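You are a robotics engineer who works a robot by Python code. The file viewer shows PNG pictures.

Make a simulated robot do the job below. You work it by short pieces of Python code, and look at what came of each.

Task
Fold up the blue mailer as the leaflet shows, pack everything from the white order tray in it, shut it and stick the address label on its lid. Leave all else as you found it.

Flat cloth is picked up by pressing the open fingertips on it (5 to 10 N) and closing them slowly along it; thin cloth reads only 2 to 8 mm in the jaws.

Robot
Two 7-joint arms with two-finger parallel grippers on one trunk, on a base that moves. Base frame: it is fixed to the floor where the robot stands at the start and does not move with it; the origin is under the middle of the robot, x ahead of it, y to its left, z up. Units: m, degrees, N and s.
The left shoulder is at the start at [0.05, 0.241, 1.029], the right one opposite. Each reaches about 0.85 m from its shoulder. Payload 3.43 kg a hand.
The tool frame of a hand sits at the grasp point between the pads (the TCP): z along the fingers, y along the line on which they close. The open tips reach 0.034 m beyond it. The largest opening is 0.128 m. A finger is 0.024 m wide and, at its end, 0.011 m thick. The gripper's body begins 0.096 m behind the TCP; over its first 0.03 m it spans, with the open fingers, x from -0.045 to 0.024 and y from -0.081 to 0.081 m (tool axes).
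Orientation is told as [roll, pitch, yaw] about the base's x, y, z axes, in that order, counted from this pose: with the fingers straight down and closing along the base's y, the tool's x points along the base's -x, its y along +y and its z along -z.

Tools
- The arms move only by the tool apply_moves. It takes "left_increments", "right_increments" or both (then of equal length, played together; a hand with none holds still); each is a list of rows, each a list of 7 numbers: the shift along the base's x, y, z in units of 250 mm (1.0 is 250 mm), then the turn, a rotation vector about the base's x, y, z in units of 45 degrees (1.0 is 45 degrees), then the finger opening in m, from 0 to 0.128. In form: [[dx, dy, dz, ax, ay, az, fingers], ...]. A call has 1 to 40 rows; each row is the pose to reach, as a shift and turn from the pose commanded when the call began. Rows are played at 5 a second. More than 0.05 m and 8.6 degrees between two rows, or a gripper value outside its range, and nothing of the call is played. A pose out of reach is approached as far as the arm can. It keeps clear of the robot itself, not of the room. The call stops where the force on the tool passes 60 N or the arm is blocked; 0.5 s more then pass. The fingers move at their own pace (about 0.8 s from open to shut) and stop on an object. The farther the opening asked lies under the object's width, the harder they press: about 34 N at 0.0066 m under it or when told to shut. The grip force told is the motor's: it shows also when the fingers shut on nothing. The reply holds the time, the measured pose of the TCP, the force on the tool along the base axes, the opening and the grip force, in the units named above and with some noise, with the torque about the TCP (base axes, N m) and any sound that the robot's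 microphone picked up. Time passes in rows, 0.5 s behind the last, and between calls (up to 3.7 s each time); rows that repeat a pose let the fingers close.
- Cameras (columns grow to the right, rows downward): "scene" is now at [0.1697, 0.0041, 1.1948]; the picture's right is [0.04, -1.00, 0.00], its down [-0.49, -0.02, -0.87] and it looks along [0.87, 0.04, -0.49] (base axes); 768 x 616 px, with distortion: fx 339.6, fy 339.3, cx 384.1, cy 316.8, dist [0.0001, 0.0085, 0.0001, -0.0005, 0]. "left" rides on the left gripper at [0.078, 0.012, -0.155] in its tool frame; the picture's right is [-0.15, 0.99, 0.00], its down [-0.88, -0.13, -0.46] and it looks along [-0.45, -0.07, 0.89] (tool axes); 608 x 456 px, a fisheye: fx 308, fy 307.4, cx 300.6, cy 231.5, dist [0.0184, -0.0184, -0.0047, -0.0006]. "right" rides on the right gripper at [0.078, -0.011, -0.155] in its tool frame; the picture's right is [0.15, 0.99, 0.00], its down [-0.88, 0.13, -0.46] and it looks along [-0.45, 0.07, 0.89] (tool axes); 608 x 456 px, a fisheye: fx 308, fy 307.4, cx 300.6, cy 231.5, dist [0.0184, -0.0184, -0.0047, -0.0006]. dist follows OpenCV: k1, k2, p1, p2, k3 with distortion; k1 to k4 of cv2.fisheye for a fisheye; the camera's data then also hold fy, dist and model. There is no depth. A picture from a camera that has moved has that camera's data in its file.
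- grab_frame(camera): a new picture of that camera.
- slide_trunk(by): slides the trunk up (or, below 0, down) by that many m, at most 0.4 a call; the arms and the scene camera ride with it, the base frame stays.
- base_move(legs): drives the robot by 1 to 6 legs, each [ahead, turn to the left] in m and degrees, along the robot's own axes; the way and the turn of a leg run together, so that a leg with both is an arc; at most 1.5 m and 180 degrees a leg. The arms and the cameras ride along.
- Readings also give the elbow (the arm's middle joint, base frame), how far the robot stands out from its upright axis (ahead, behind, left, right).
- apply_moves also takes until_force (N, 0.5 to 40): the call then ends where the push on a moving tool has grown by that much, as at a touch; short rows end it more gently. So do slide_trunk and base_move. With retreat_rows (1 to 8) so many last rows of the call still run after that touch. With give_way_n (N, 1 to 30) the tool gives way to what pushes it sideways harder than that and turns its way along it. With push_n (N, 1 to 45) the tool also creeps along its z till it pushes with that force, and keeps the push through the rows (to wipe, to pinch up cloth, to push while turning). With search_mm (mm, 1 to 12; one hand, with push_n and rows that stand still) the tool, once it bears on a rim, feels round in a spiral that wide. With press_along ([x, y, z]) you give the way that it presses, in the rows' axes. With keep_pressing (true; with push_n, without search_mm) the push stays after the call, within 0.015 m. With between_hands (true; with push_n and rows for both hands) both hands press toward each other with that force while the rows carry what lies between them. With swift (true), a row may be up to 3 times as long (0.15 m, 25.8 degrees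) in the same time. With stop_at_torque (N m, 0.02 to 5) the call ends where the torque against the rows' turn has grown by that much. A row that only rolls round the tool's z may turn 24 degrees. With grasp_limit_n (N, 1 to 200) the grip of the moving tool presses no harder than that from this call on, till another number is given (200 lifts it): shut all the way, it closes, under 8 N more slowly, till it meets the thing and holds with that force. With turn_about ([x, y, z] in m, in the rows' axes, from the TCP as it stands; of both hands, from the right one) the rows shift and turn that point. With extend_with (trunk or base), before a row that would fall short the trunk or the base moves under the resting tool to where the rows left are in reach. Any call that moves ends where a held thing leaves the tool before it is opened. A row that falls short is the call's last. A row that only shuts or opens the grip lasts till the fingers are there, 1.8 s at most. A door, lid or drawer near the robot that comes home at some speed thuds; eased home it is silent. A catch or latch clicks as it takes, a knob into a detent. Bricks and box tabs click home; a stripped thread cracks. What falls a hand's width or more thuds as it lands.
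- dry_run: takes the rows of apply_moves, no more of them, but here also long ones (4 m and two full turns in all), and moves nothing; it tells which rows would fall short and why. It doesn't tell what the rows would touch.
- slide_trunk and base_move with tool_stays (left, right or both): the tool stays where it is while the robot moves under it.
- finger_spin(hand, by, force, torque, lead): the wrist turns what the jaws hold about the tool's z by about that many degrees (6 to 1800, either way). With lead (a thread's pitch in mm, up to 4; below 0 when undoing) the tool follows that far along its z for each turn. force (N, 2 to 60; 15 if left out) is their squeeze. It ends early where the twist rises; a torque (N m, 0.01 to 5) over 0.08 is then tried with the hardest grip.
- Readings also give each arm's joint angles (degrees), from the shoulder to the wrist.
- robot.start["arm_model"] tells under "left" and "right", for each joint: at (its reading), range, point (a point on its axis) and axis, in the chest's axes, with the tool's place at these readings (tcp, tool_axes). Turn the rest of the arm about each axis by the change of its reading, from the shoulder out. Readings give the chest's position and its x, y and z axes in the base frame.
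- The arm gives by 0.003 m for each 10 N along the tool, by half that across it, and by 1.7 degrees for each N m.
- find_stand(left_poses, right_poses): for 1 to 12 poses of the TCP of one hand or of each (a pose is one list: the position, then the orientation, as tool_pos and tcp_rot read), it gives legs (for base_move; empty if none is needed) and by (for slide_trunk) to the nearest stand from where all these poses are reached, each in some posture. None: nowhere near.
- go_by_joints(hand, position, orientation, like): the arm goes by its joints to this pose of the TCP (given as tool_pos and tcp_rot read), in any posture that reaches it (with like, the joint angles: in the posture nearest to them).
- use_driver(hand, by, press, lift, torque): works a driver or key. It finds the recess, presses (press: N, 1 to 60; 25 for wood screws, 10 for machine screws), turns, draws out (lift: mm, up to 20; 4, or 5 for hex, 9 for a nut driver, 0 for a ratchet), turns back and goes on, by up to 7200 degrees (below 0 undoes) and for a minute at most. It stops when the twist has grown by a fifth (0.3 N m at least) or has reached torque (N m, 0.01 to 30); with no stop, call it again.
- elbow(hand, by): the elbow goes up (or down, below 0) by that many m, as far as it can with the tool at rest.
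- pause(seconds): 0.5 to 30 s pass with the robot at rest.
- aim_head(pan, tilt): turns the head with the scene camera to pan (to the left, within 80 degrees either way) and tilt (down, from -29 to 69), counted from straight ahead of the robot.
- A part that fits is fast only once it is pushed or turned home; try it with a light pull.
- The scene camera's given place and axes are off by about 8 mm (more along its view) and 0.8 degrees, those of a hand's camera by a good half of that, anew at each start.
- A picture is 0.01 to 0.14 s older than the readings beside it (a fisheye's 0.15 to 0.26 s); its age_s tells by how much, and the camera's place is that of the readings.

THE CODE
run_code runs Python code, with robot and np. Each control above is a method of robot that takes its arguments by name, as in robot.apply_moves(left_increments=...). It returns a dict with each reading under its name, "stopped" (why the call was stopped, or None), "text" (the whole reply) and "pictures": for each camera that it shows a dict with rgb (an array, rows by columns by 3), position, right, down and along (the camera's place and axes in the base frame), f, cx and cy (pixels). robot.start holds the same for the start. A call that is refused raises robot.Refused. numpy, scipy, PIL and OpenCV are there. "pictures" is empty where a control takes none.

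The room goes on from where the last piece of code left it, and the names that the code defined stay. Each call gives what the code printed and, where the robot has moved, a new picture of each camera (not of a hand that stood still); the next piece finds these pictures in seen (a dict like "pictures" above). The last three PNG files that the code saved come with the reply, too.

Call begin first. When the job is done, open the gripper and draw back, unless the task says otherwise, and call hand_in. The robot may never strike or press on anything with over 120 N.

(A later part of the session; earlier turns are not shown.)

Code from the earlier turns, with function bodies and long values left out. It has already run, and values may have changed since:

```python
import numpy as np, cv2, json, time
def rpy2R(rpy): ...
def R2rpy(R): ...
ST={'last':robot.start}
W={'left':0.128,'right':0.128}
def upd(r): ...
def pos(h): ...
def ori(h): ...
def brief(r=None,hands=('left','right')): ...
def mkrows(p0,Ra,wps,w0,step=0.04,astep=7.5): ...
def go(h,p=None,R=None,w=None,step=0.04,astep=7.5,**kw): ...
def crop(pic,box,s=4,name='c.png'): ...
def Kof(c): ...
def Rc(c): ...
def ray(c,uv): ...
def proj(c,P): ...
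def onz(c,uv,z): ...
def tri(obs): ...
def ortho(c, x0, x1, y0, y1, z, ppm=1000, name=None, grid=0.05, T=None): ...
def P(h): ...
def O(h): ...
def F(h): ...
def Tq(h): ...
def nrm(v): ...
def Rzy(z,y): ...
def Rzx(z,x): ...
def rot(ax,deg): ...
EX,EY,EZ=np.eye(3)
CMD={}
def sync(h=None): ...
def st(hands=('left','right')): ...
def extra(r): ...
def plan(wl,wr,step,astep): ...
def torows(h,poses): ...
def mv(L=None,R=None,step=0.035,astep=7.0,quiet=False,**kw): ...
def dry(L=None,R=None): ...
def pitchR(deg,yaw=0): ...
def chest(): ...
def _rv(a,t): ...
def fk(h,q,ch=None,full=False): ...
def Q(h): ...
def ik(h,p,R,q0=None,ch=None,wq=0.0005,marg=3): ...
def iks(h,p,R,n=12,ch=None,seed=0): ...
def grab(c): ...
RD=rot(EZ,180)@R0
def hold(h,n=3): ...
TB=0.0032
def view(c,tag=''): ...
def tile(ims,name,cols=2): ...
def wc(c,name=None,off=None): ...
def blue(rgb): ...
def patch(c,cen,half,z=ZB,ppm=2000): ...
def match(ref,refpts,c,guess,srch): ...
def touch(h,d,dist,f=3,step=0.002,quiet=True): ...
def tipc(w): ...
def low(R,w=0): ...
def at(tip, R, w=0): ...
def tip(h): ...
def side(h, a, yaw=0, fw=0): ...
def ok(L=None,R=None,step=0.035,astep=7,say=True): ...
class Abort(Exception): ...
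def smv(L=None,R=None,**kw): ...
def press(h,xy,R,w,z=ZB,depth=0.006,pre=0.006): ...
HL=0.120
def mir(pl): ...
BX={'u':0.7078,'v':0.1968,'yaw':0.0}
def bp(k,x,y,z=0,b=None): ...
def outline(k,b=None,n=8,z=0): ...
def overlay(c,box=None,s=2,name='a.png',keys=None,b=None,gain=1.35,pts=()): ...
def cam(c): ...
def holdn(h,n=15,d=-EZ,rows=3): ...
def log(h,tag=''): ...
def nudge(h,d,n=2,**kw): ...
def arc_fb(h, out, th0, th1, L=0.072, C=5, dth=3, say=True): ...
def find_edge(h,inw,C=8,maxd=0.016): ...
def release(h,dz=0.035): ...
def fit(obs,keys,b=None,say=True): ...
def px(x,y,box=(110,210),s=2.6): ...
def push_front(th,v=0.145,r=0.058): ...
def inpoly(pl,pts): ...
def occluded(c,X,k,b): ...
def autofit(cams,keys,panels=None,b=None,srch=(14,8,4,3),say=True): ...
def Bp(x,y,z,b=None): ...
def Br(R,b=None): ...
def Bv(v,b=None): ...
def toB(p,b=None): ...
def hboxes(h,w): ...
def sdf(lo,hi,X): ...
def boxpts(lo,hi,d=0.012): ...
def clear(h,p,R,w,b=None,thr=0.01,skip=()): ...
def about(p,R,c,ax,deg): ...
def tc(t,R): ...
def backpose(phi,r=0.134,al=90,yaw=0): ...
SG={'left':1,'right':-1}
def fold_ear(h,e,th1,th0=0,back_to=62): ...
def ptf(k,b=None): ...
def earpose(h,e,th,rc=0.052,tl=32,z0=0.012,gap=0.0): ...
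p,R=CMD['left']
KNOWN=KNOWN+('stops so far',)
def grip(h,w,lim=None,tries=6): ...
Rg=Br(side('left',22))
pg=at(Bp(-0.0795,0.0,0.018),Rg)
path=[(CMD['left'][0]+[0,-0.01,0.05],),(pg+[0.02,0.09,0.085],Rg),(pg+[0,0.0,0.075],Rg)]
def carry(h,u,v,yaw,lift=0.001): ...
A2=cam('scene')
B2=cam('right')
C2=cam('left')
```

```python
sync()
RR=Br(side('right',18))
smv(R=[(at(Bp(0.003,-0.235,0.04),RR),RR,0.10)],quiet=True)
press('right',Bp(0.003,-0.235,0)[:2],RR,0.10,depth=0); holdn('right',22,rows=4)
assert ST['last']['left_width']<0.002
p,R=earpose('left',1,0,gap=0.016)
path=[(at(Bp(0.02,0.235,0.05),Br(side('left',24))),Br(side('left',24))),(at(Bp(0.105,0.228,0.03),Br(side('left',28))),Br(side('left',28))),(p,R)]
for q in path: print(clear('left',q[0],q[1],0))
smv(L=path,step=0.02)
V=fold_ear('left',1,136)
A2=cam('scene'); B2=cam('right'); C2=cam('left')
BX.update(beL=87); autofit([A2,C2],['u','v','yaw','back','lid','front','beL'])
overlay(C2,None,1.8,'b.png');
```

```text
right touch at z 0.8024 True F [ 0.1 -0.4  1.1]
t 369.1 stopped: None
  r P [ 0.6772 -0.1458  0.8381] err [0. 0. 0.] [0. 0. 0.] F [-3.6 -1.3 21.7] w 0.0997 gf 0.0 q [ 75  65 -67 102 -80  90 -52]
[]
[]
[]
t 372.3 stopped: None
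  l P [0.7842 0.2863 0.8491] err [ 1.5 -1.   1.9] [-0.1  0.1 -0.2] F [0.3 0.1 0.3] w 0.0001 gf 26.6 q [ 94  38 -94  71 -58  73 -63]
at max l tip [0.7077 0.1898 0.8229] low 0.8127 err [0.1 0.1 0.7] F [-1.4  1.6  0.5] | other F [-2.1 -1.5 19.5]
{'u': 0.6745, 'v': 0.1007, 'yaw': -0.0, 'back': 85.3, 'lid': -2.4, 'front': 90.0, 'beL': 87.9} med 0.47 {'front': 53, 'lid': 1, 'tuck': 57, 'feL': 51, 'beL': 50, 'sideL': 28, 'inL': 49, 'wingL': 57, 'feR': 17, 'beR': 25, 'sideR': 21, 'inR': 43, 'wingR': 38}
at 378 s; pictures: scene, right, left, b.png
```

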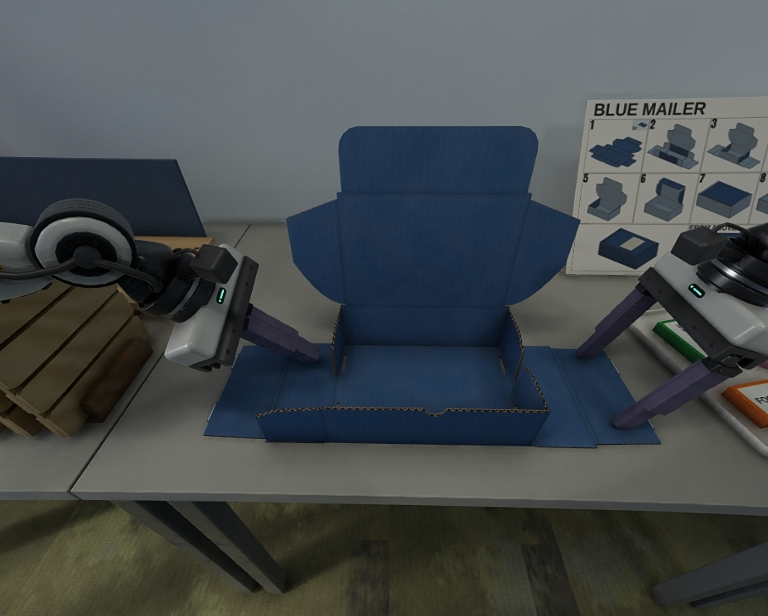

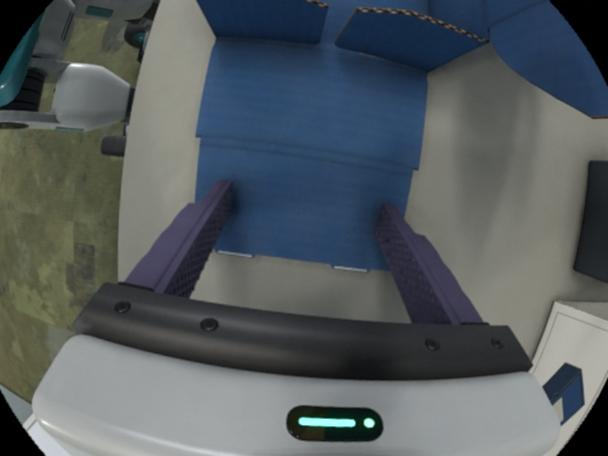

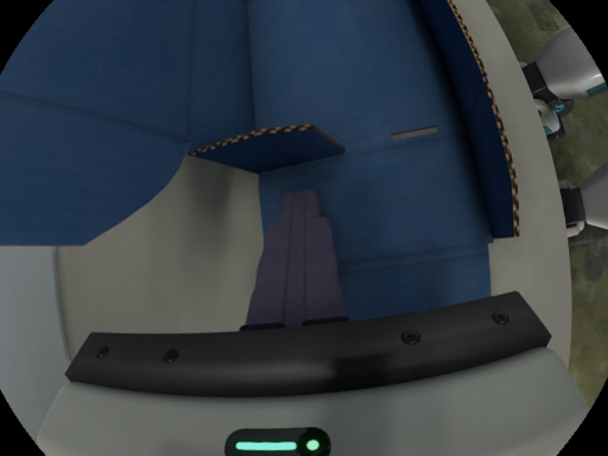

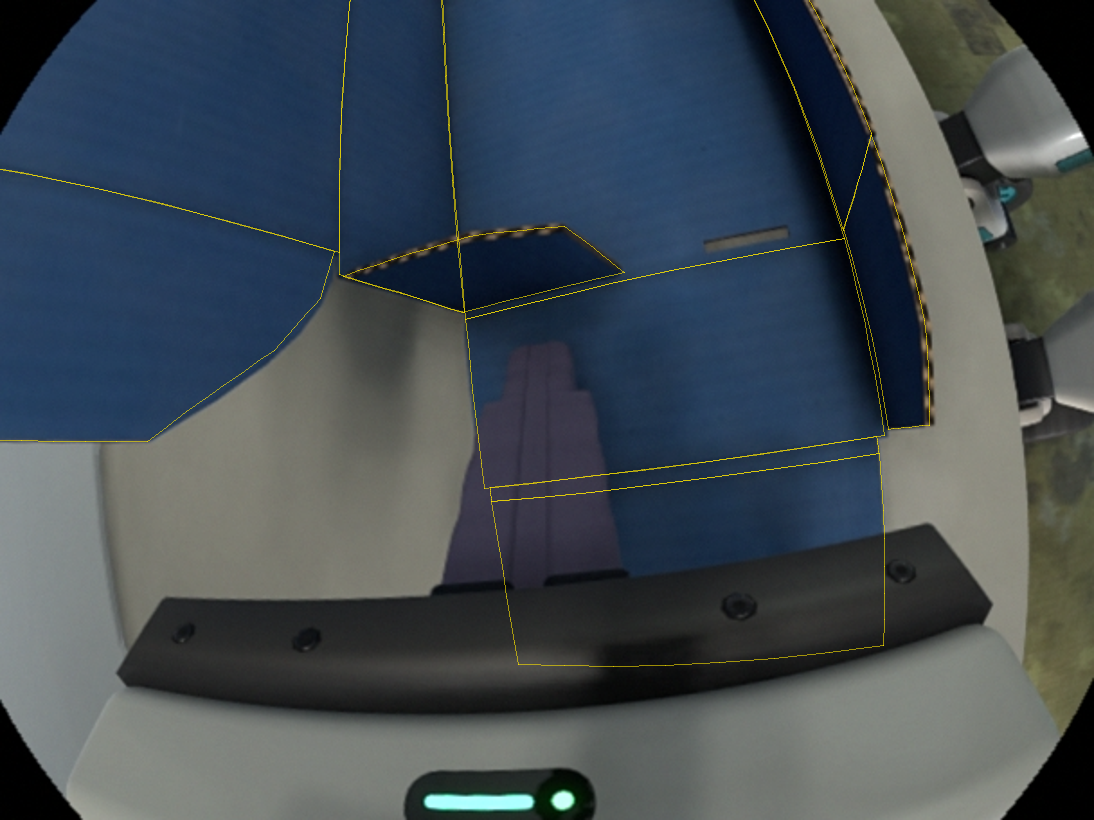

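```python
p,R=earpose('left',-1,0,gap=0.012)
path=[(CMD['left'][0]+[-0.01,0.055,0.03],CMD['left'][1]),(p+[0.025,0.06,0.04],R),(p+[0,0.045,0.01],R),(p,R)]
for q in path: print(clear('left',q[0],q[1],0))
smv(L=path,step=0.02)
V=fold_ear('left',-1,134)
A2=cam('scene'); B2=cam('right'); C2=cam('left')
BX.update(feL=88); autofit([A2,C2],['u','v','yaw','back','lid','front','beL','feL'])
overlay(C2,None,1.8,'b.png');
```

```text
[]
[]
[]
['finb-feL 4']
t 381.8 stopped: None
  l P [0.5707 0.2876 0.8462] err [-0.4 -0.1 -1. ] [ 0.   0.1 -0.2] F [ 1.  -0.1  0.4] w 0.0001 gf 26.5 q [ 101   67 -100  127  -68   61  -37]
at max l tip [0.6454 0.1947 0.8202] low 0.8124 err [0.6 0.9 0.3] F [-0.   1.9  0.8] | other F [-3.9 -0.9 21.3]
{'u': 0.6768, 'v': 0.1008, 'yaw': -0.5, 'back': 84.5, 'lid': -1.4, 'front': 90.9, 'beL': 87.9, 'feL': 89.8} med 0.48 {'front': 59, 'lid': 2, 'tuck': 58, 'feL': 28, 'beL': 45, 'sideL': 53, 'inL': 53, 'wingL': 53, 'feR': 15, 'beR': 25, 'sideR': 21, 'inR': 43, 'wingR': 38}
at 387 s; pictures: scene, left, b.png
```

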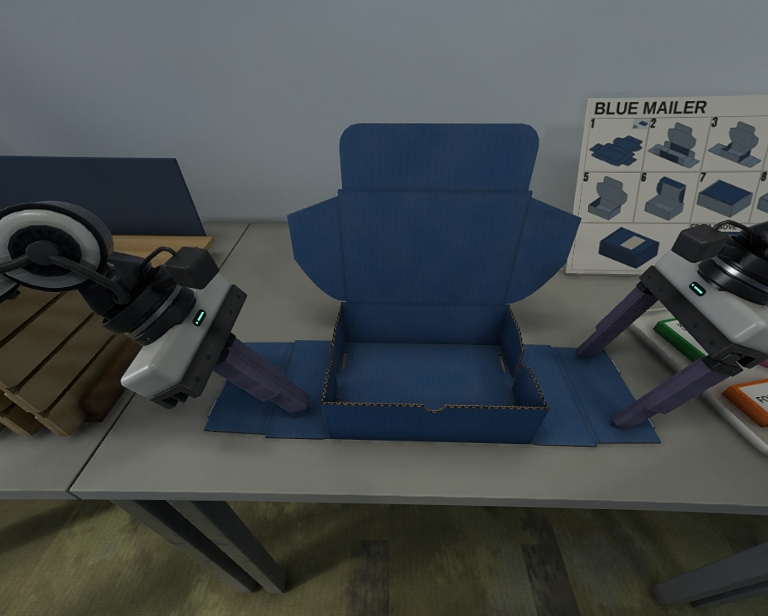

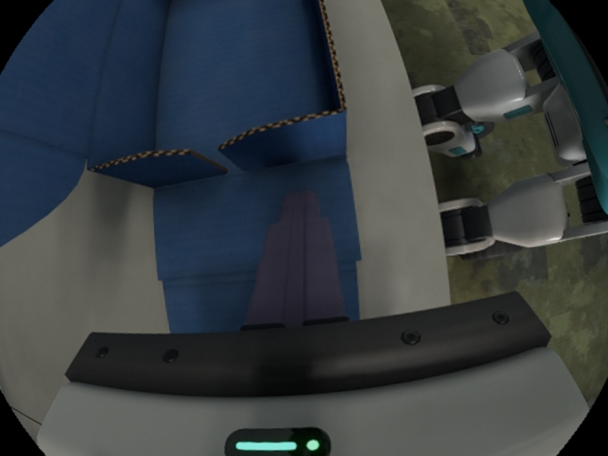

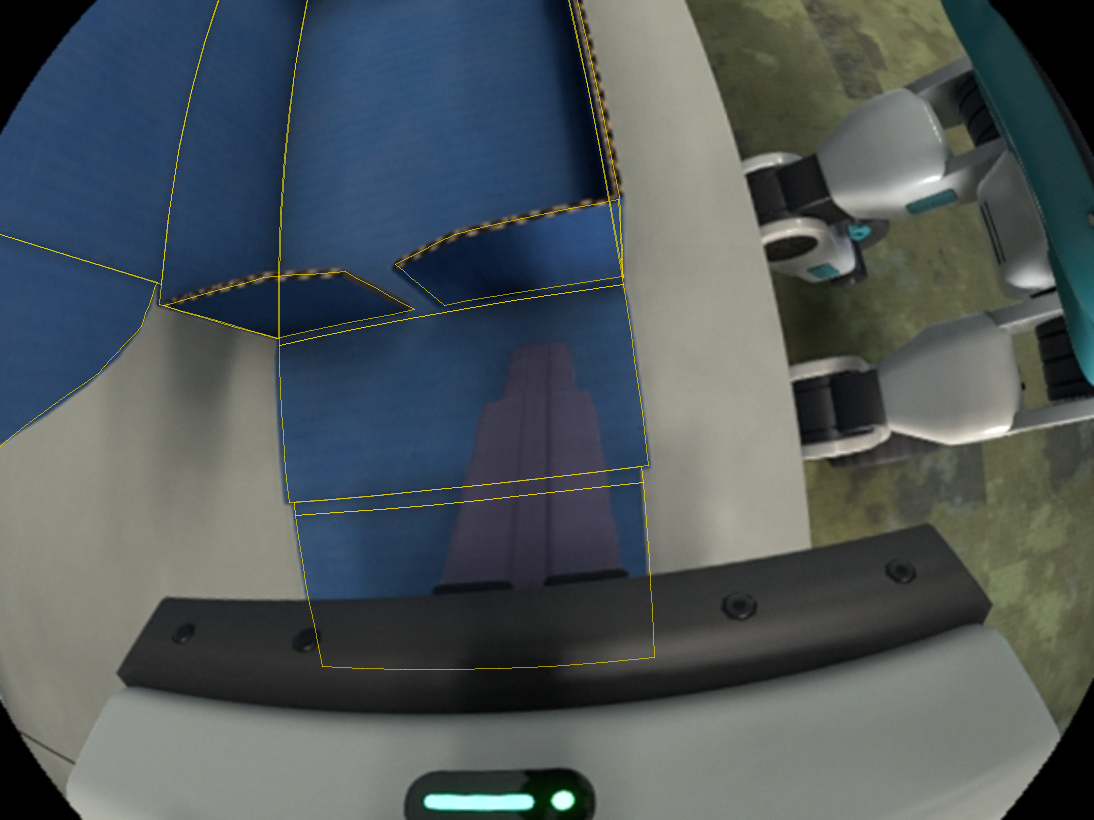

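```python
RL=Br(side('left',27))
path=[(at(Bp(-0.03,0.19,0.10),RL),RL),(at(Bp(-0.01,0.075,0.10),RL),RL,0.06),(at(Bp(-0.01,0.06,0.05),RL),RL),(at(Bp(-0.01,0.055,0.01),RL),RL)]
for q in path: print(clear('left',q[0],q[1],0.06))
smv(L=path[:2],step=0.025,quiet=True); grip('left',0.06)
release('right',0.04)
smv(L=path[2:3],quiet=True)
press('left',Bp(-0.01,0.055,0)[:2],RL,0.06,depth=0); holdn('left',24,rows=4)
RS=Br(rot(EY,-20)@RD)
smv(R=[(at(Bp(0.0,-0.27,0.05),RR),),(at(Bp(0.011,-0.289,0.04),RS),RS,0.0)],quiet=True); grip('right',0.0,200)
A2=cam('scene'); B2=cam('right')
b=dict(BX); autofit([B2],['u','v'],panels=['inR','sideR'],b=b)
overlay(B2,None,1.8,'b.png',b=b); print(clear('right',at(Bp(0.011,-0.289,0.0),RS),RS,0))
```

```text
[]
[]
[]
['tipa-base 7', 'tipb-base 7']
left width 0.0597 grip 0.0
released right [ 0.6782 -0.1355  0.8357] [-0.2  0.4  0.1]
left touch at z 0.8027 True F [-0.4 -0.6  0.8]
t 395.9 stopped: None
  l P [0.6658 0.1707 0.838 ] err [0. 0. 0.] [0. 0. 0.] F [-3.4  4.7 23.5] w 0.0597 gf 0.1 q [  98   35 -100  103  -71   60  -30]
right width 0.0 grip 23.4
{'u': 0.6755, 'v': 0.0969} med 0.47 {'inR': 40, 'sideR': 28}
['tipa-table 0', 'fina-tray 16', 'tipb-inR 6', 'tipb-table 0']
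at 400 s; pictures: scene, right, left, b.png
```

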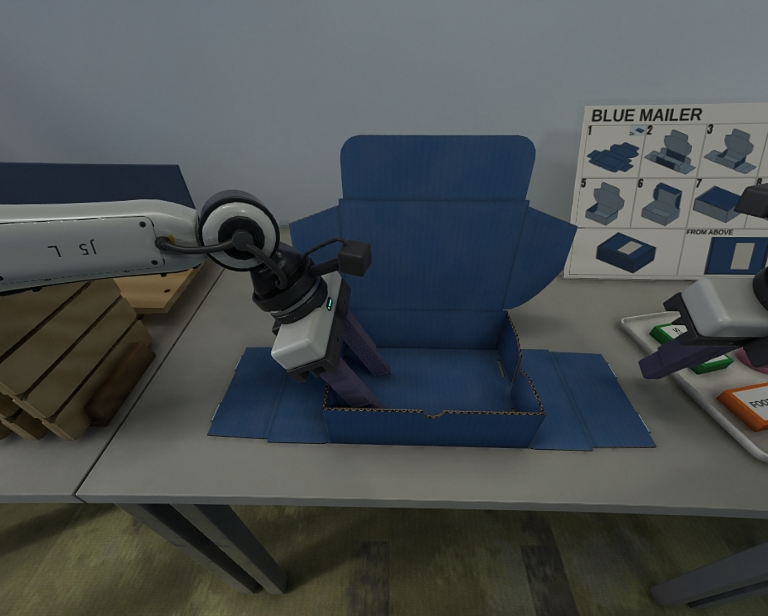

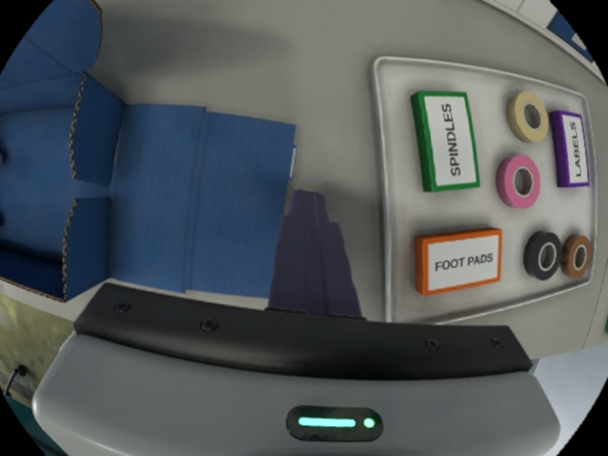

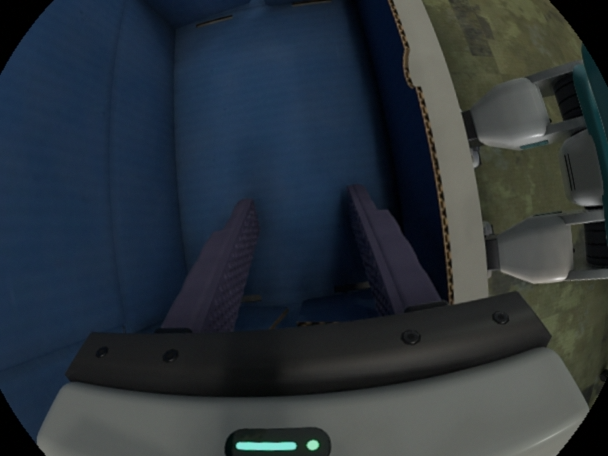

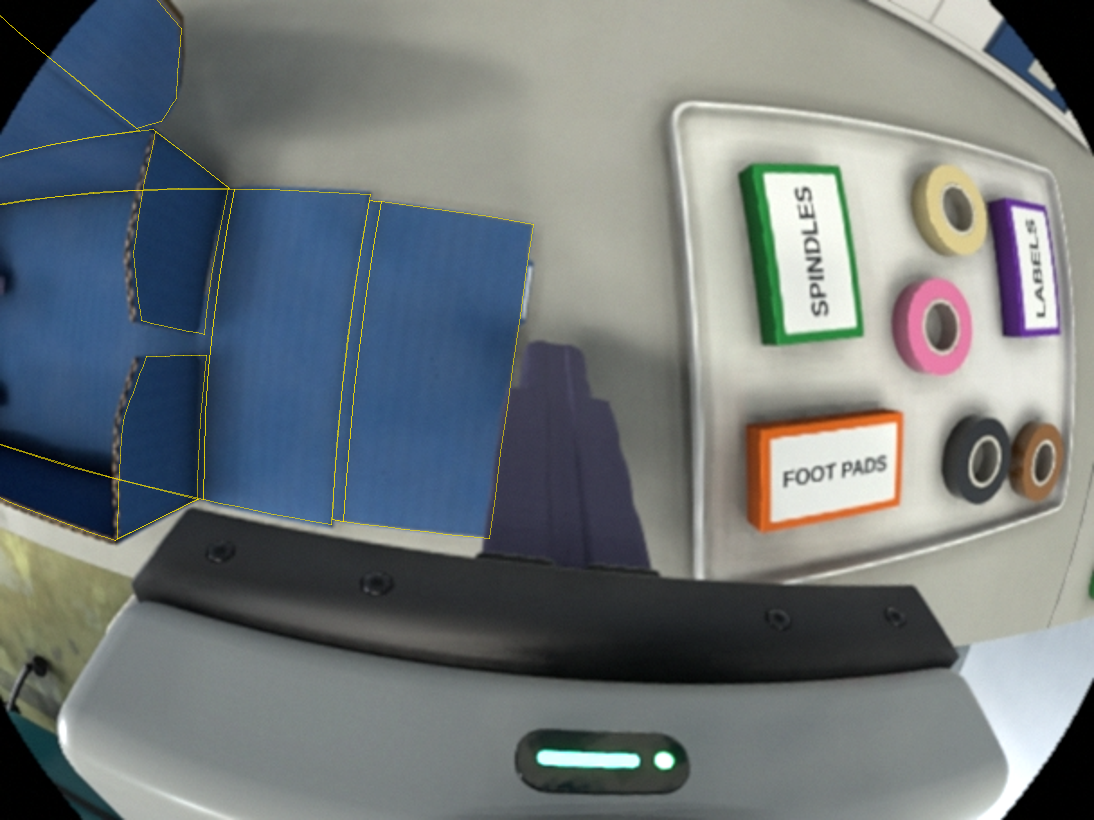

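```python
BX.update(u=b['u'],v=b['v'])
sync('right')
smv(R=[(at(Bp(0.011,-0.286,0.012),RS),RS),(at(Bp(0.011,-0.286,0.001),RS),),(None,),(None,)],step=0.012,quiet=True); log('right')
find_edge('right',Bv(EY),C=4.0,maxd=0.012)
print(toB(tip('right')))
def lift_side(h,psis,p0):
    s=SG[h]
    for ps in psis:
        r=0.15-np.interp(ps,[0,4,8,20,35,50],[0,0.0006,0.0018,0.005,0.007,0.008]); t=np.radians(ps)
        d=Bv([0,s*(r*np.cos(t)-0.15),r*np.sin(t)])
        mv(**{h[0].upper():[(p0+d,),(None,),(None,)]},step=0.006,quiet=True)
        f=rot(EZ,-BX['yaw'])@F(h); er=np.array([0,s*np.cos(t),np.sin(t)]); et=np.array([0,-s*np.sin(t),np.cos(t)])
        print('psi',ps,'C %.1f T %.1f'%(f@er,-f@et),np.round(toB(tip(h)),4))
p0=CMD['right'][0]+EZ*0.001
lift_side('right',[1,2.5,5,8,12,16],p0)
```

```text
r tip [ 0.6851 -0.1889  0.8053] low 0.8011 err [1.1 0.4 0.1] F [0.3 0.3 0.2] | other F [-4.   4.  23.3]
on table r tip [ 0.6852 -0.1889  0.805 ] low 0.8008 err [1.2 0.4 1.4] F [ 0.1 -0.5  1.6] | other F [-3.2  4.3 23. ]
at edge r tip [ 0.6859 -0.1842  0.8044] low 0.8001 err [ 1.8 -4.1  0.8] F [-0.  -7.6  2.7] | other F [-3.   4.5 23.5]
[ 0.0129 -0.2809  0.0044]
psi 1 C 7.2 T -0.4 [ 0.0112 -0.2802  0.0064]
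psi 2.5 C 9.3 T -0.5 [ 0.0131 -0.2802  0.0094]
psi 5 C 9.0 T 0.2 [ 0.0137 -0.2784  0.0162]
psi 8 C 7.8 T -0.5 [ 0.0121 -0.276   0.0245]
psi 12 C 7.4 T 0.7 [ 0.0131 -0.274   0.0344]
psi 16 C 5.8 T -0.5 [ 0.0127 -0.268   0.0451]
at 414 s; pictures: scene, right
```

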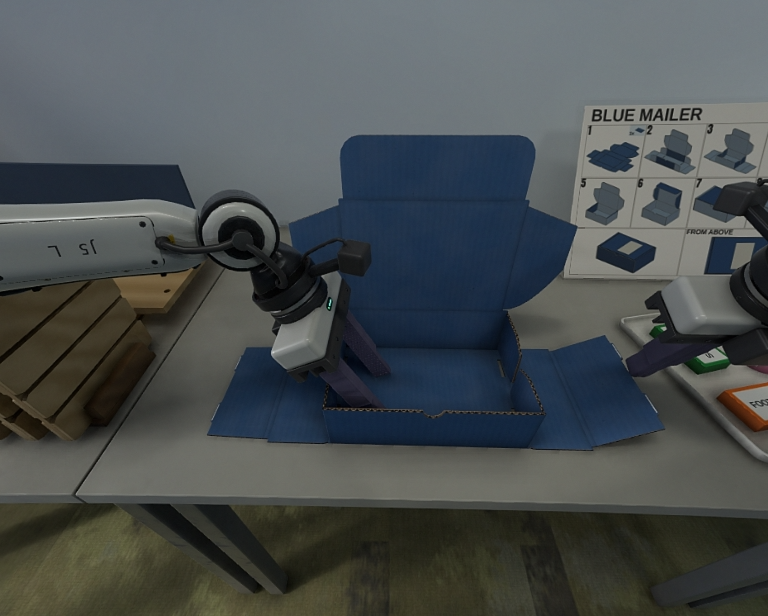

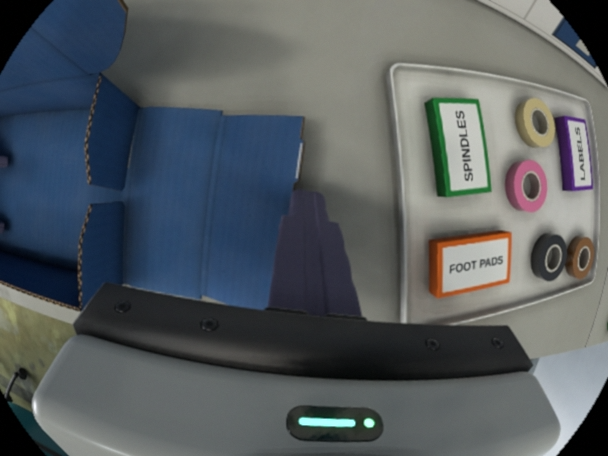

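```python
def lift_side(h,psis,p0):
    s=SG[h]
    for ps in psis:
        r=0.15-np.interp(ps,[0,4,8,16,24,50],[0,0.0006,0.0018,0.004,0.005,0.007]); t=np.radians(ps)
        d=Bv([0,s*(r*np.cos(t)-0.15),r*np.sin(t)])
        mv(**{h[0].upper():[(p0+d,),(None,),(None,)]},step=0.006,quiet=True)
        f=rot(EZ,-BX['yaw'])@F(h); er=np.array([0,s*np.cos(t),np.sin(t)]); et=np.array([0,-s*np.sin(t),np.cos(t)])
        print('psi',ps,'C %.1f T %.1f'%(f@er,-f@et),np.round(toB(tip(h)),4))
lift_side('right',[20,25,30,36,42,48],p0)
A2=cam('scene'); B2=cam('right'); C2=cam('left')
BX.update(sideR=30,brR=18,inR=18); autofit([A2,B2],['sideR','inR'],panels=['sideR','inR'])
overlay(A2,(300,200,768,500),2.6,'b.png');
```

```text
psi 20 C 4.3 T 0.7 [ 0.0132 -0.2645  0.0535]
psi 25 C 3.4 T 0.3 [ 0.0128 -0.2591  0.0649]
psi 30 C 3.1 T 0.4 [ 0.0133 -0.2521  0.077 ]
psi 36 C 0.7 T -0.8 [ 0.0134 -0.2427  0.0886]
psi 42 C 0.1 T 0.2 [ 0.0125 -0.2332  0.1016]
psi 48 C -0.4 T -0.6 [ 0.0138 -0.2219  0.1108]
{'sideR': 1.5, 'inR': 53.7} med 0.1 {'sideR': 49, 'inR': 24}
at 420 s; pictures: scene, right, b.png
```

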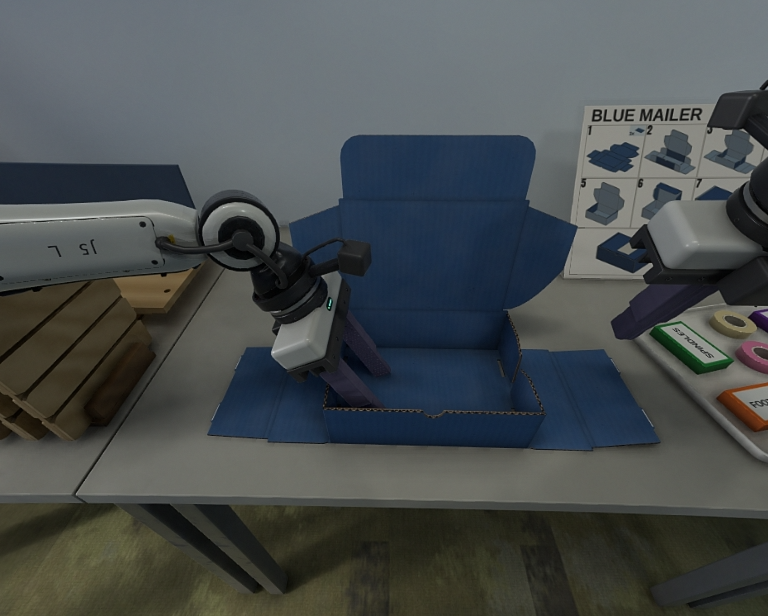

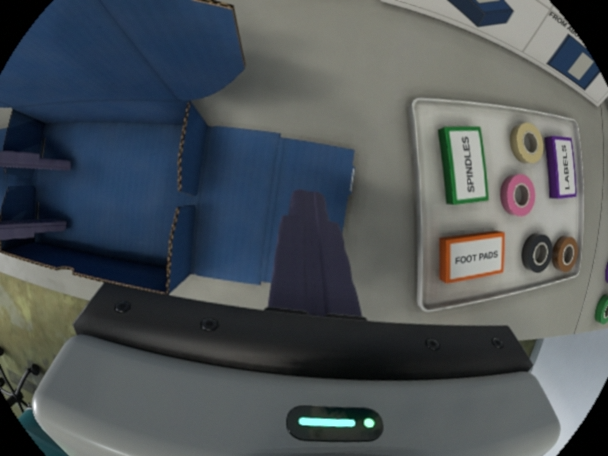

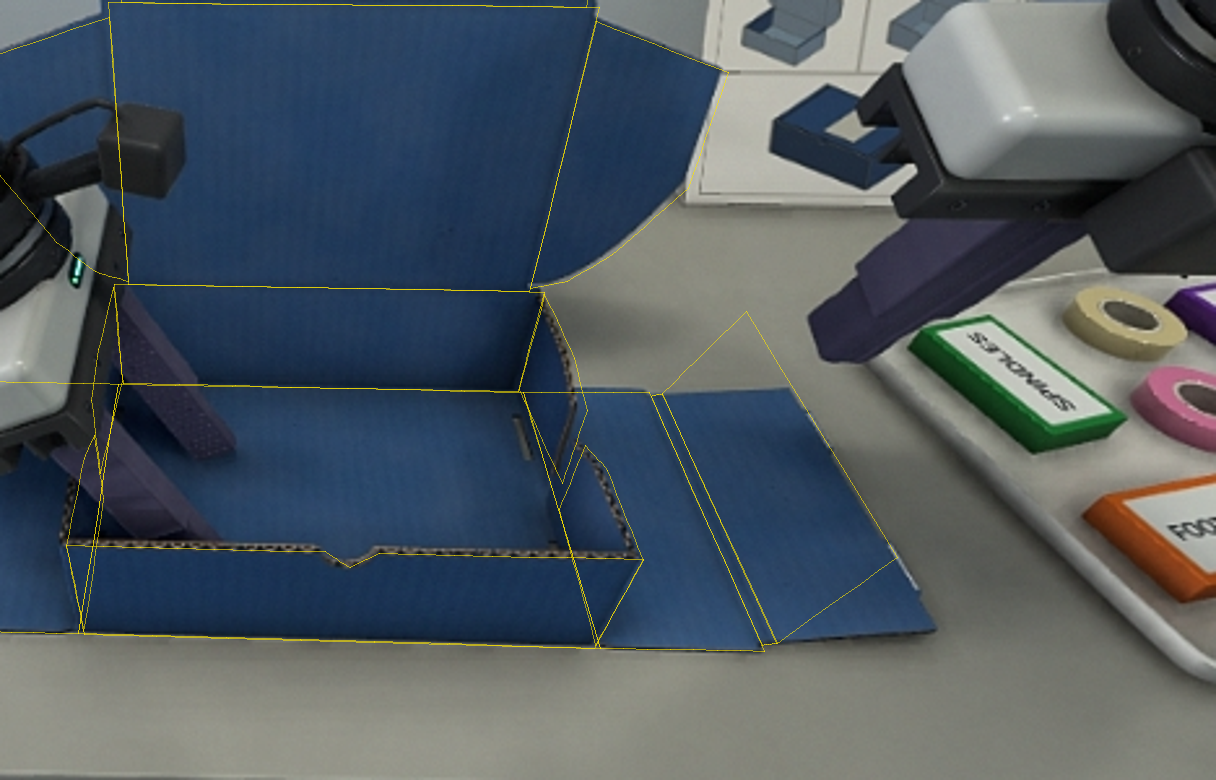

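```python
smv(R=[(at(Bp(0.011,-0.292,0.09),RS),RS),(at(Bp(0.011,-0.292,0.03),RS),)],step=0.025,quiet=True)
A2=cam('scene'); B2=cam('right')
BX.update(sideR=1,brR=4,inR=4); autofit([A2,B2],['sideR','inR'],panels=['sideR','inR'],srch=(6,4,3))
e=toB(bp('inR',0,-0.270,-TB/2)); print('edge',e)
overlay(A2,(300,200,768,500),2.6,'b.png');
```

```text
{'sideR': -0.6, 'inR': 5.7} med 0.47 {'sideR': 44, 'inR': 101}
edge [ 0.     -0.2694  0.0107]
at 422 s; pictures: scene, right, b.png
```

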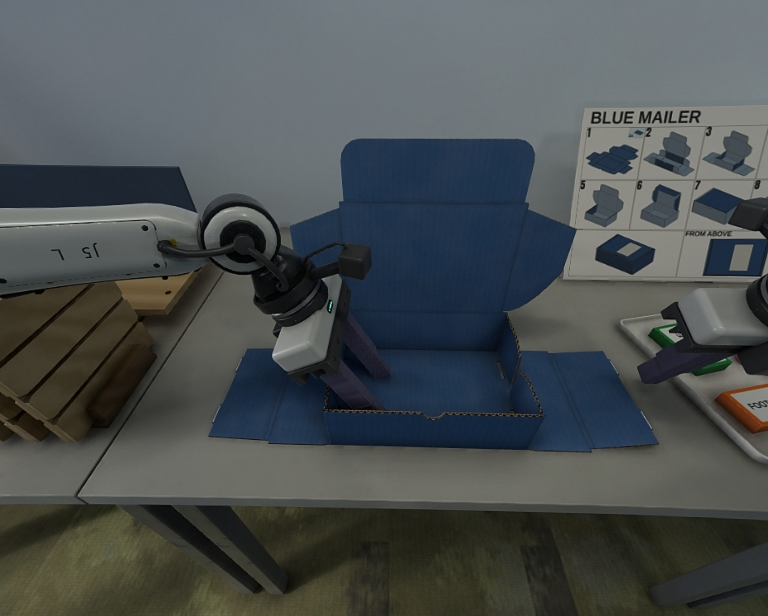

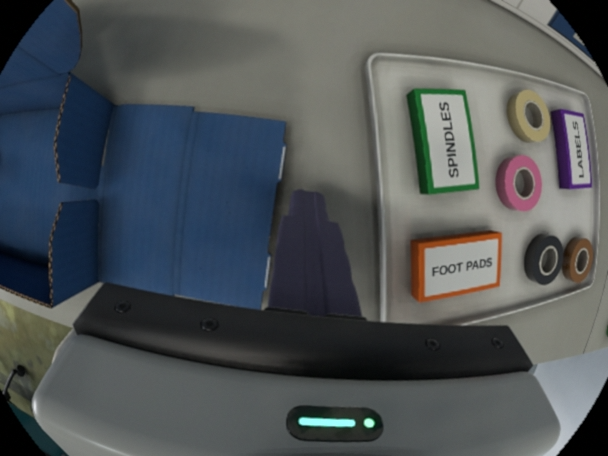

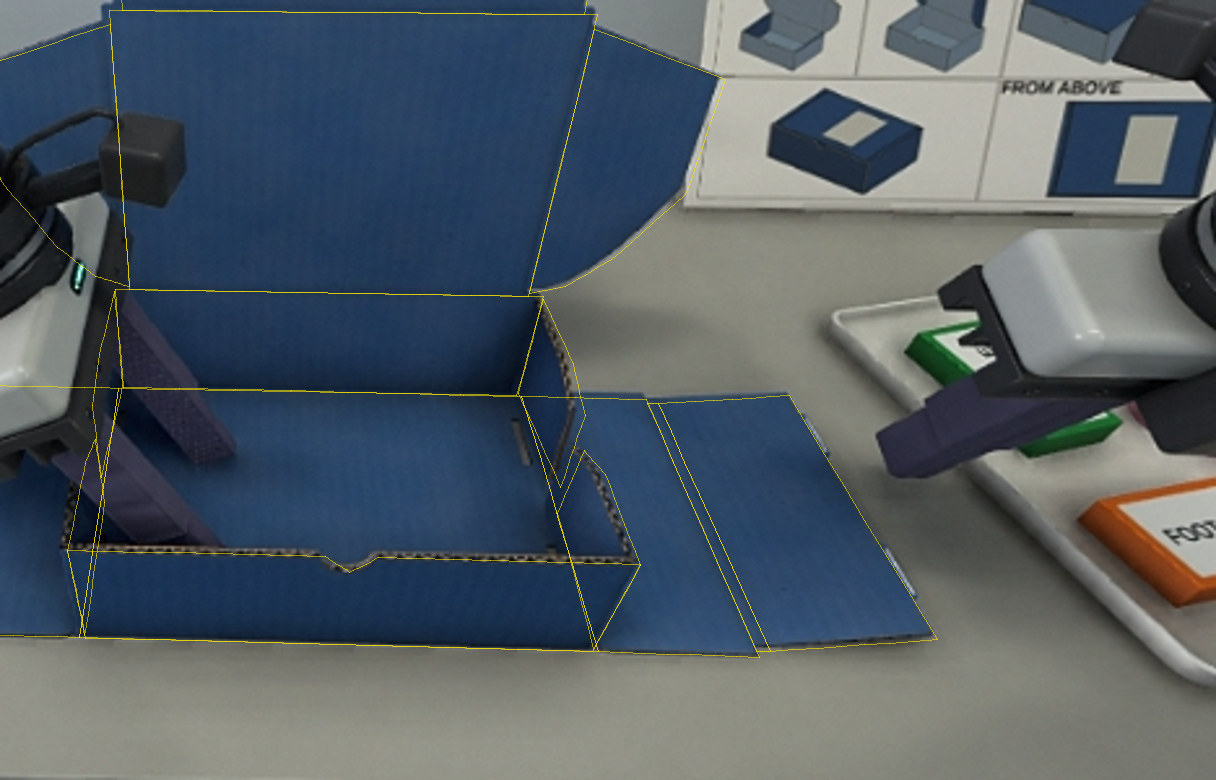

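```python
def sideR_(h,tilt,lean=20): return Br(rot(EX,-SG[h]*tilt)@rot(EY,-lean)@RD)   # tilt>0: wrist outward
def ytool(h,R): return np.sign(R[:,1]@Bv([0,-SG[h],0]))   # sign of the tool y that points inward
def cpose(h,yo,z,tilt,back=0.0055,w=0.0,x=0.0,lean=20):
    # point on the inner finger's inward face at yo outside the side crease, height z
    R=sideR_(h,tilt,lean); c=np.array([0,ytool(h,R)*(w/2+0.011),0.034-back])
    return (Bp(x,SG[h]*(HL+yo),z)-R@c,R)
def polar(ps,r): return r*np.cos(np.radians(ps)),r*np.sin(np.radians(ps))
def steps(h,poses,tags=None,step=0.006):
    for i,q in enumerate(poses):
        r=smv(**{h[0].upper():[q,(None,),(None,)]},step=step,quiet=True,astep=4)
        f=rot(EZ,-BX['yaw'])@F(h); print(tags[i] if tags else i,'tip',np.round(toB(tip(h)),4),'F',np.round(f,1),'w',r[h+'_width']); extra(r)
sync('right'); h='right'
smv(R=[cpose(h,0.158,0.0115,0),(None,)],step=0.008,quiet=True); log(h)
sch=[(4.4,0.150,0),(5,0.1475,0),(8,0.146,0),(12,0.1445,4),(17,0.143,9),(23,0.141,15),(30,0.139,20),(38,0.136,22),(46,0.133,22)]
steps(h,[cpose(h,*polar(ps,r),t) for ps,r,t in sch],sch)
```

```text
r tip [ 0.6736 -0.1919  0.8057] low 0.8015 err [-1.2  0.3 -0.7] F [-0.3 -0.2  0.1] | other F [-3.7  4.9 24. ]
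(4.4, 0.15, 0) tip [ 0.0005 -0.2813  0.0064] F [ 0.3 -0.5 -0.2] w 0.0
(5, 0.1475, 0) tip [ 0.0005 -0.2788  0.0081] F [-1.4 -2.   0.5] w 0.0
(8, 0.146, 0) tip [-0.0001 -0.2778  0.0147] F [-0.3 -3.7 -0.1] w 0.0
(12, 0.1445, 4) tip [-0.0001 -0.2732  0.0245] F [ 0.7 -4.4  0.1] w 0.0
(17, 0.143, 9) tip [ 0.     -0.269   0.0357] F [ 0.3 -2.7  1.1] w 0.0
(23, 0.141, 15) tip [ 0.0003 -0.2621  0.0488] F [-0.5 -2.6  0. ] w 0.0
(30, 0.139, 20) tip [-0.0001 -0.2511  0.0616] F [-0.1 -2.4  1.2] w 0.0
(38, 0.136, 22) tip [ 0.0001 -0.2358  0.0757] F [-0.1 -1.7 -0.2] w 0.0
(46, 0.133, 22) tip [ 0.0001 -0.2213  0.0866] F [ 0.9 -2.4  0.1] w 0.0
at 432 s; pictures: scene, right
```

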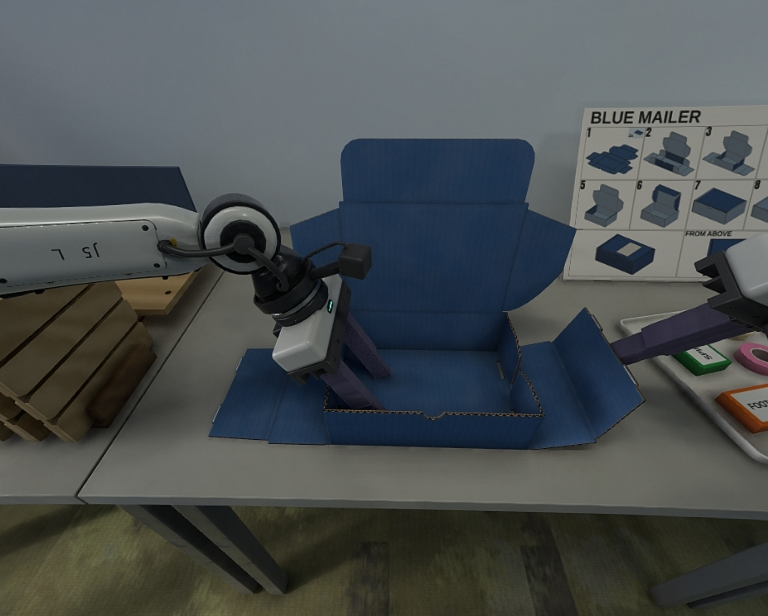

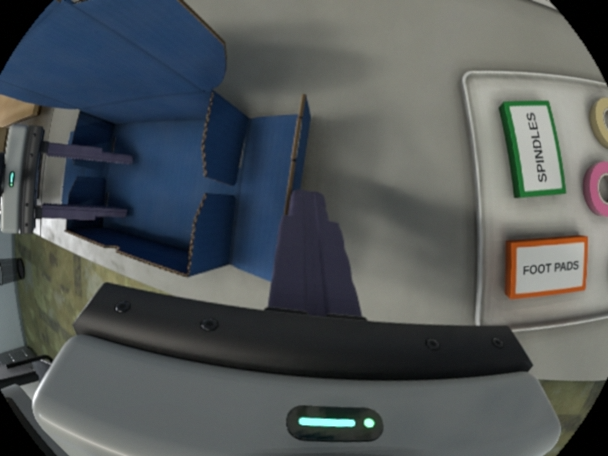

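```python
A2=cam('scene'); B2=cam('right')
BX.update(sideR=22,brR=26,inR=26); autofit([A2,B2],['sideR','brR','inR'],panels=['sideR','inR'],srch=(8,4,3))
sch=[(54,0.128,20),(63,0.128,17),(72,0.128,14),(81,0.128,10),(90,0.128,7),(98,0.128,4),(106,0.128,2)]
steps(h,[cpose(h,*polar(ps,r),t,back=0) for ps,r,t in sch],sch,step=0.008)
A2=cam('scene'); B2=cam('right'); C2=cam('left')
BX.update(sideR=82); autofit([A2,B2,C2],['sideR','brR','inR'],panels=['sideR','inR'],srch=(10,6,4,3))
overlay(A2,(350,220,650,470),4,'a.png');overlay(C2,(100,0,500,200),3,'b.png');
```

```text
{'sideR': 18.3, 'brR': 64.1, 'inR': -7.9} med 0.36 {'sideR': 39, 'inR': 74}
(54, 0.128, 20) tip [-0.0022 -0.2064  0.1006] F [ 0.6 -2.1  0.1] w 0.0
(63, 0.128, 17) tip [-0.0012 -0.1883  0.1117] F [-0.2 -1.5  0.7] w 0.0
(72, 0.128, 14) tip [-0.0018 -0.1706  0.1203] F [-1.2 -1.   0.5] w 0.0
(81, 0.128, 10) tip [-0.0017 -0.1525  0.1247] F [ 0.9 -1.6  2.2] w 0.0
(90, 0.128, 7) tip [-0.0016 -0.1305  0.1274] F [ 0.3 -0.8 -0.2] w 0.0
(98, 0.128, 4) tip [-0.0022 -0.1132  0.1265] F [ 0.7 -1.3  0.3] w 0.0
(106, 0.128, 2) tip [-0.0017 -0.0972  0.1224] F [-1.7 -0.2  0.6] w 0.0
{'sideR': 82.5, 'brR': -36.7, 'inR': 96.6} med 0.39 {'sideR': 14, 'inR': 70}
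at 440 s; pictures: scene, right, a.png, b.png
```

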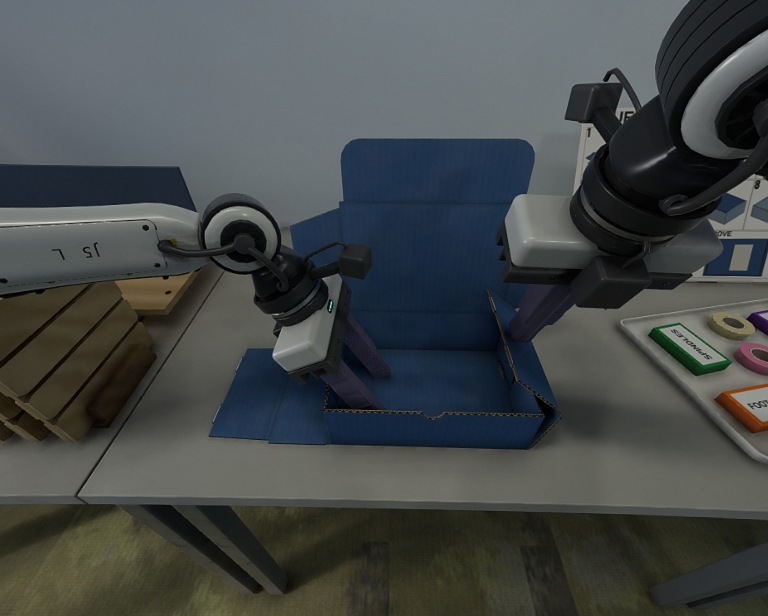

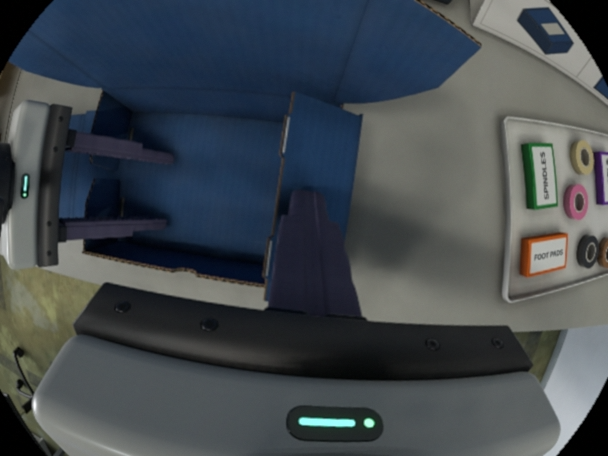

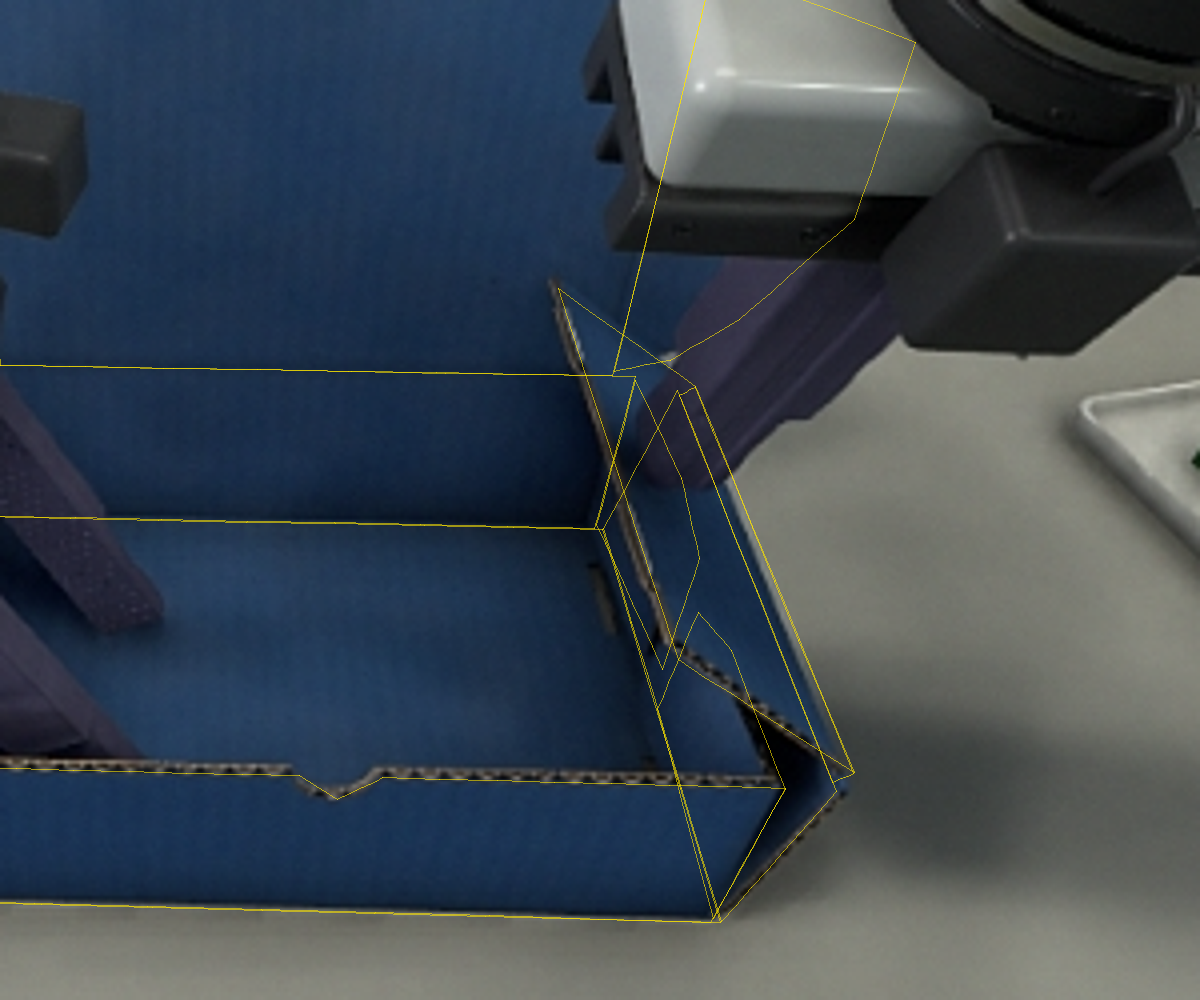

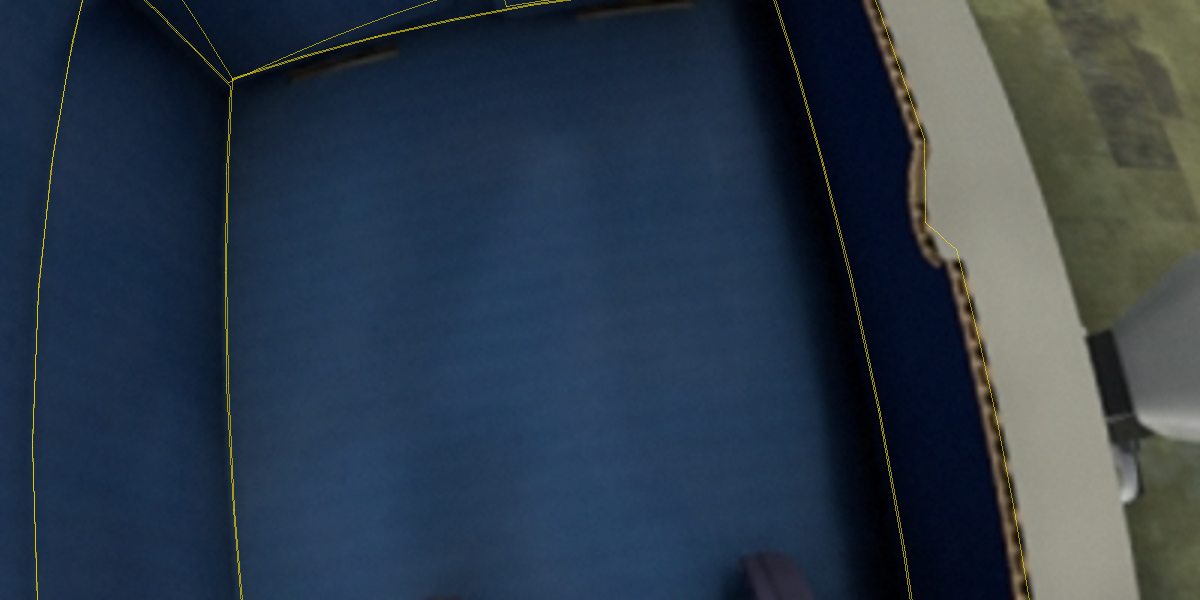

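```python
def pcpose(h,yo,zl,w,tilt=0,x=0.0,lean=20):
    # pad-side end edge of the inner finger at yo, its lowest corner at zl
    R=sideR_(h,tilt,lean); c=np.array([0,ytool(h,R)*(w/2),0.034])
    return (Bp(x,SG[h]*(HL+yo),zl+0.012*np.sin(np.radians(lean)))-R@c,R,w)
def rollpt(be,r=0.047):
    t=np.radians(be); c2=np.array([-0.006*np.sin(t/2),0.0746+0.006*np.cos(t/2)]); d=np.array([-np.sin(t),np.cos(t)]); n=np.array([np.cos(t),np.sin(t)])
    if be<90: return c2+d*(r+0.011)+n*0.0016+[0.011,0]
    return c2+d*r+n*0.0016
print([ (b,np.round(rollpt(b),4)) for b in (60,75,90,105,120,150,180)])
y,z=rollpt(61)
steps(h,[pcpose(h,-0.032,0.115,0.0),pcpose(h,y,z,0.0)])
steps(h,[pcpose(h,y+0.002,z,w) for w in(0.008,0.018,0.03,0.042,0.054,0.064)],step=0.003)
steps(h,[pcpose(h,*rollpt(be),0.064,t) for be,t in((70,-3),(80,-7))],step=0.004)
A2=cam('scene'); B2=cam('right')
BX.update(sideR=90,brR=40,inR=40)
overlay(A2,(350,220,650,470),4,'a.png');overlay(B2,(150,50,450,330),3.5,'b.png');
```

```text
[(60, array([-0.0414,  0.1102])), (75, array([-0.0483,  0.0959])), (90, array([-0.0512,  0.0804])), (105, array([-0.0506,  0.0676])), (120, array([-0.0467,  0.0555])), (150, array([-0.0307,  0.0362])), (180, array([-0.0076,  0.0276]))]
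0 tip [-0.0017 -0.0889  0.1204] F [ 0.2 -0.7  1. ] w 0.0
1 tip [-0.0012 -0.0777  0.1133] F [ 0.7 -1.1  2.1] w 0.0
0 tip [-0.0029 -0.0843  0.1148] F [ 2.1 -0.1  2.3] w 0.0081
1 tip [-0.0017 -0.0895  0.1142] F [-1.1  0.6  1.1] w 0.0179
2 tip [-0.0015 -0.0938  0.115 ] F [-0.2  0.3  1.3] w 0.0299
3 tip [-0.0009 -0.1002  0.1138] F [1.2 0.7 1.4] w 0.042
4 tip [-0.0029 -0.1076  0.1151] F [ 1.3 -0.3  1.3] w 0.0538
5 tip [-0.0026 -0.1115  0.1137] F [0.  1.2 2.4] w 0.0639
0 tip [-0.0025 -0.1058  0.1072] F [-0.6  0.1  1.9] w 0.0638
1 tip [-0.0015 -0.1022  0.0988] F [0.9 1.2 1.9] w 0.0638
at 449 s; pictures: scene, right, a.png, b.png
```

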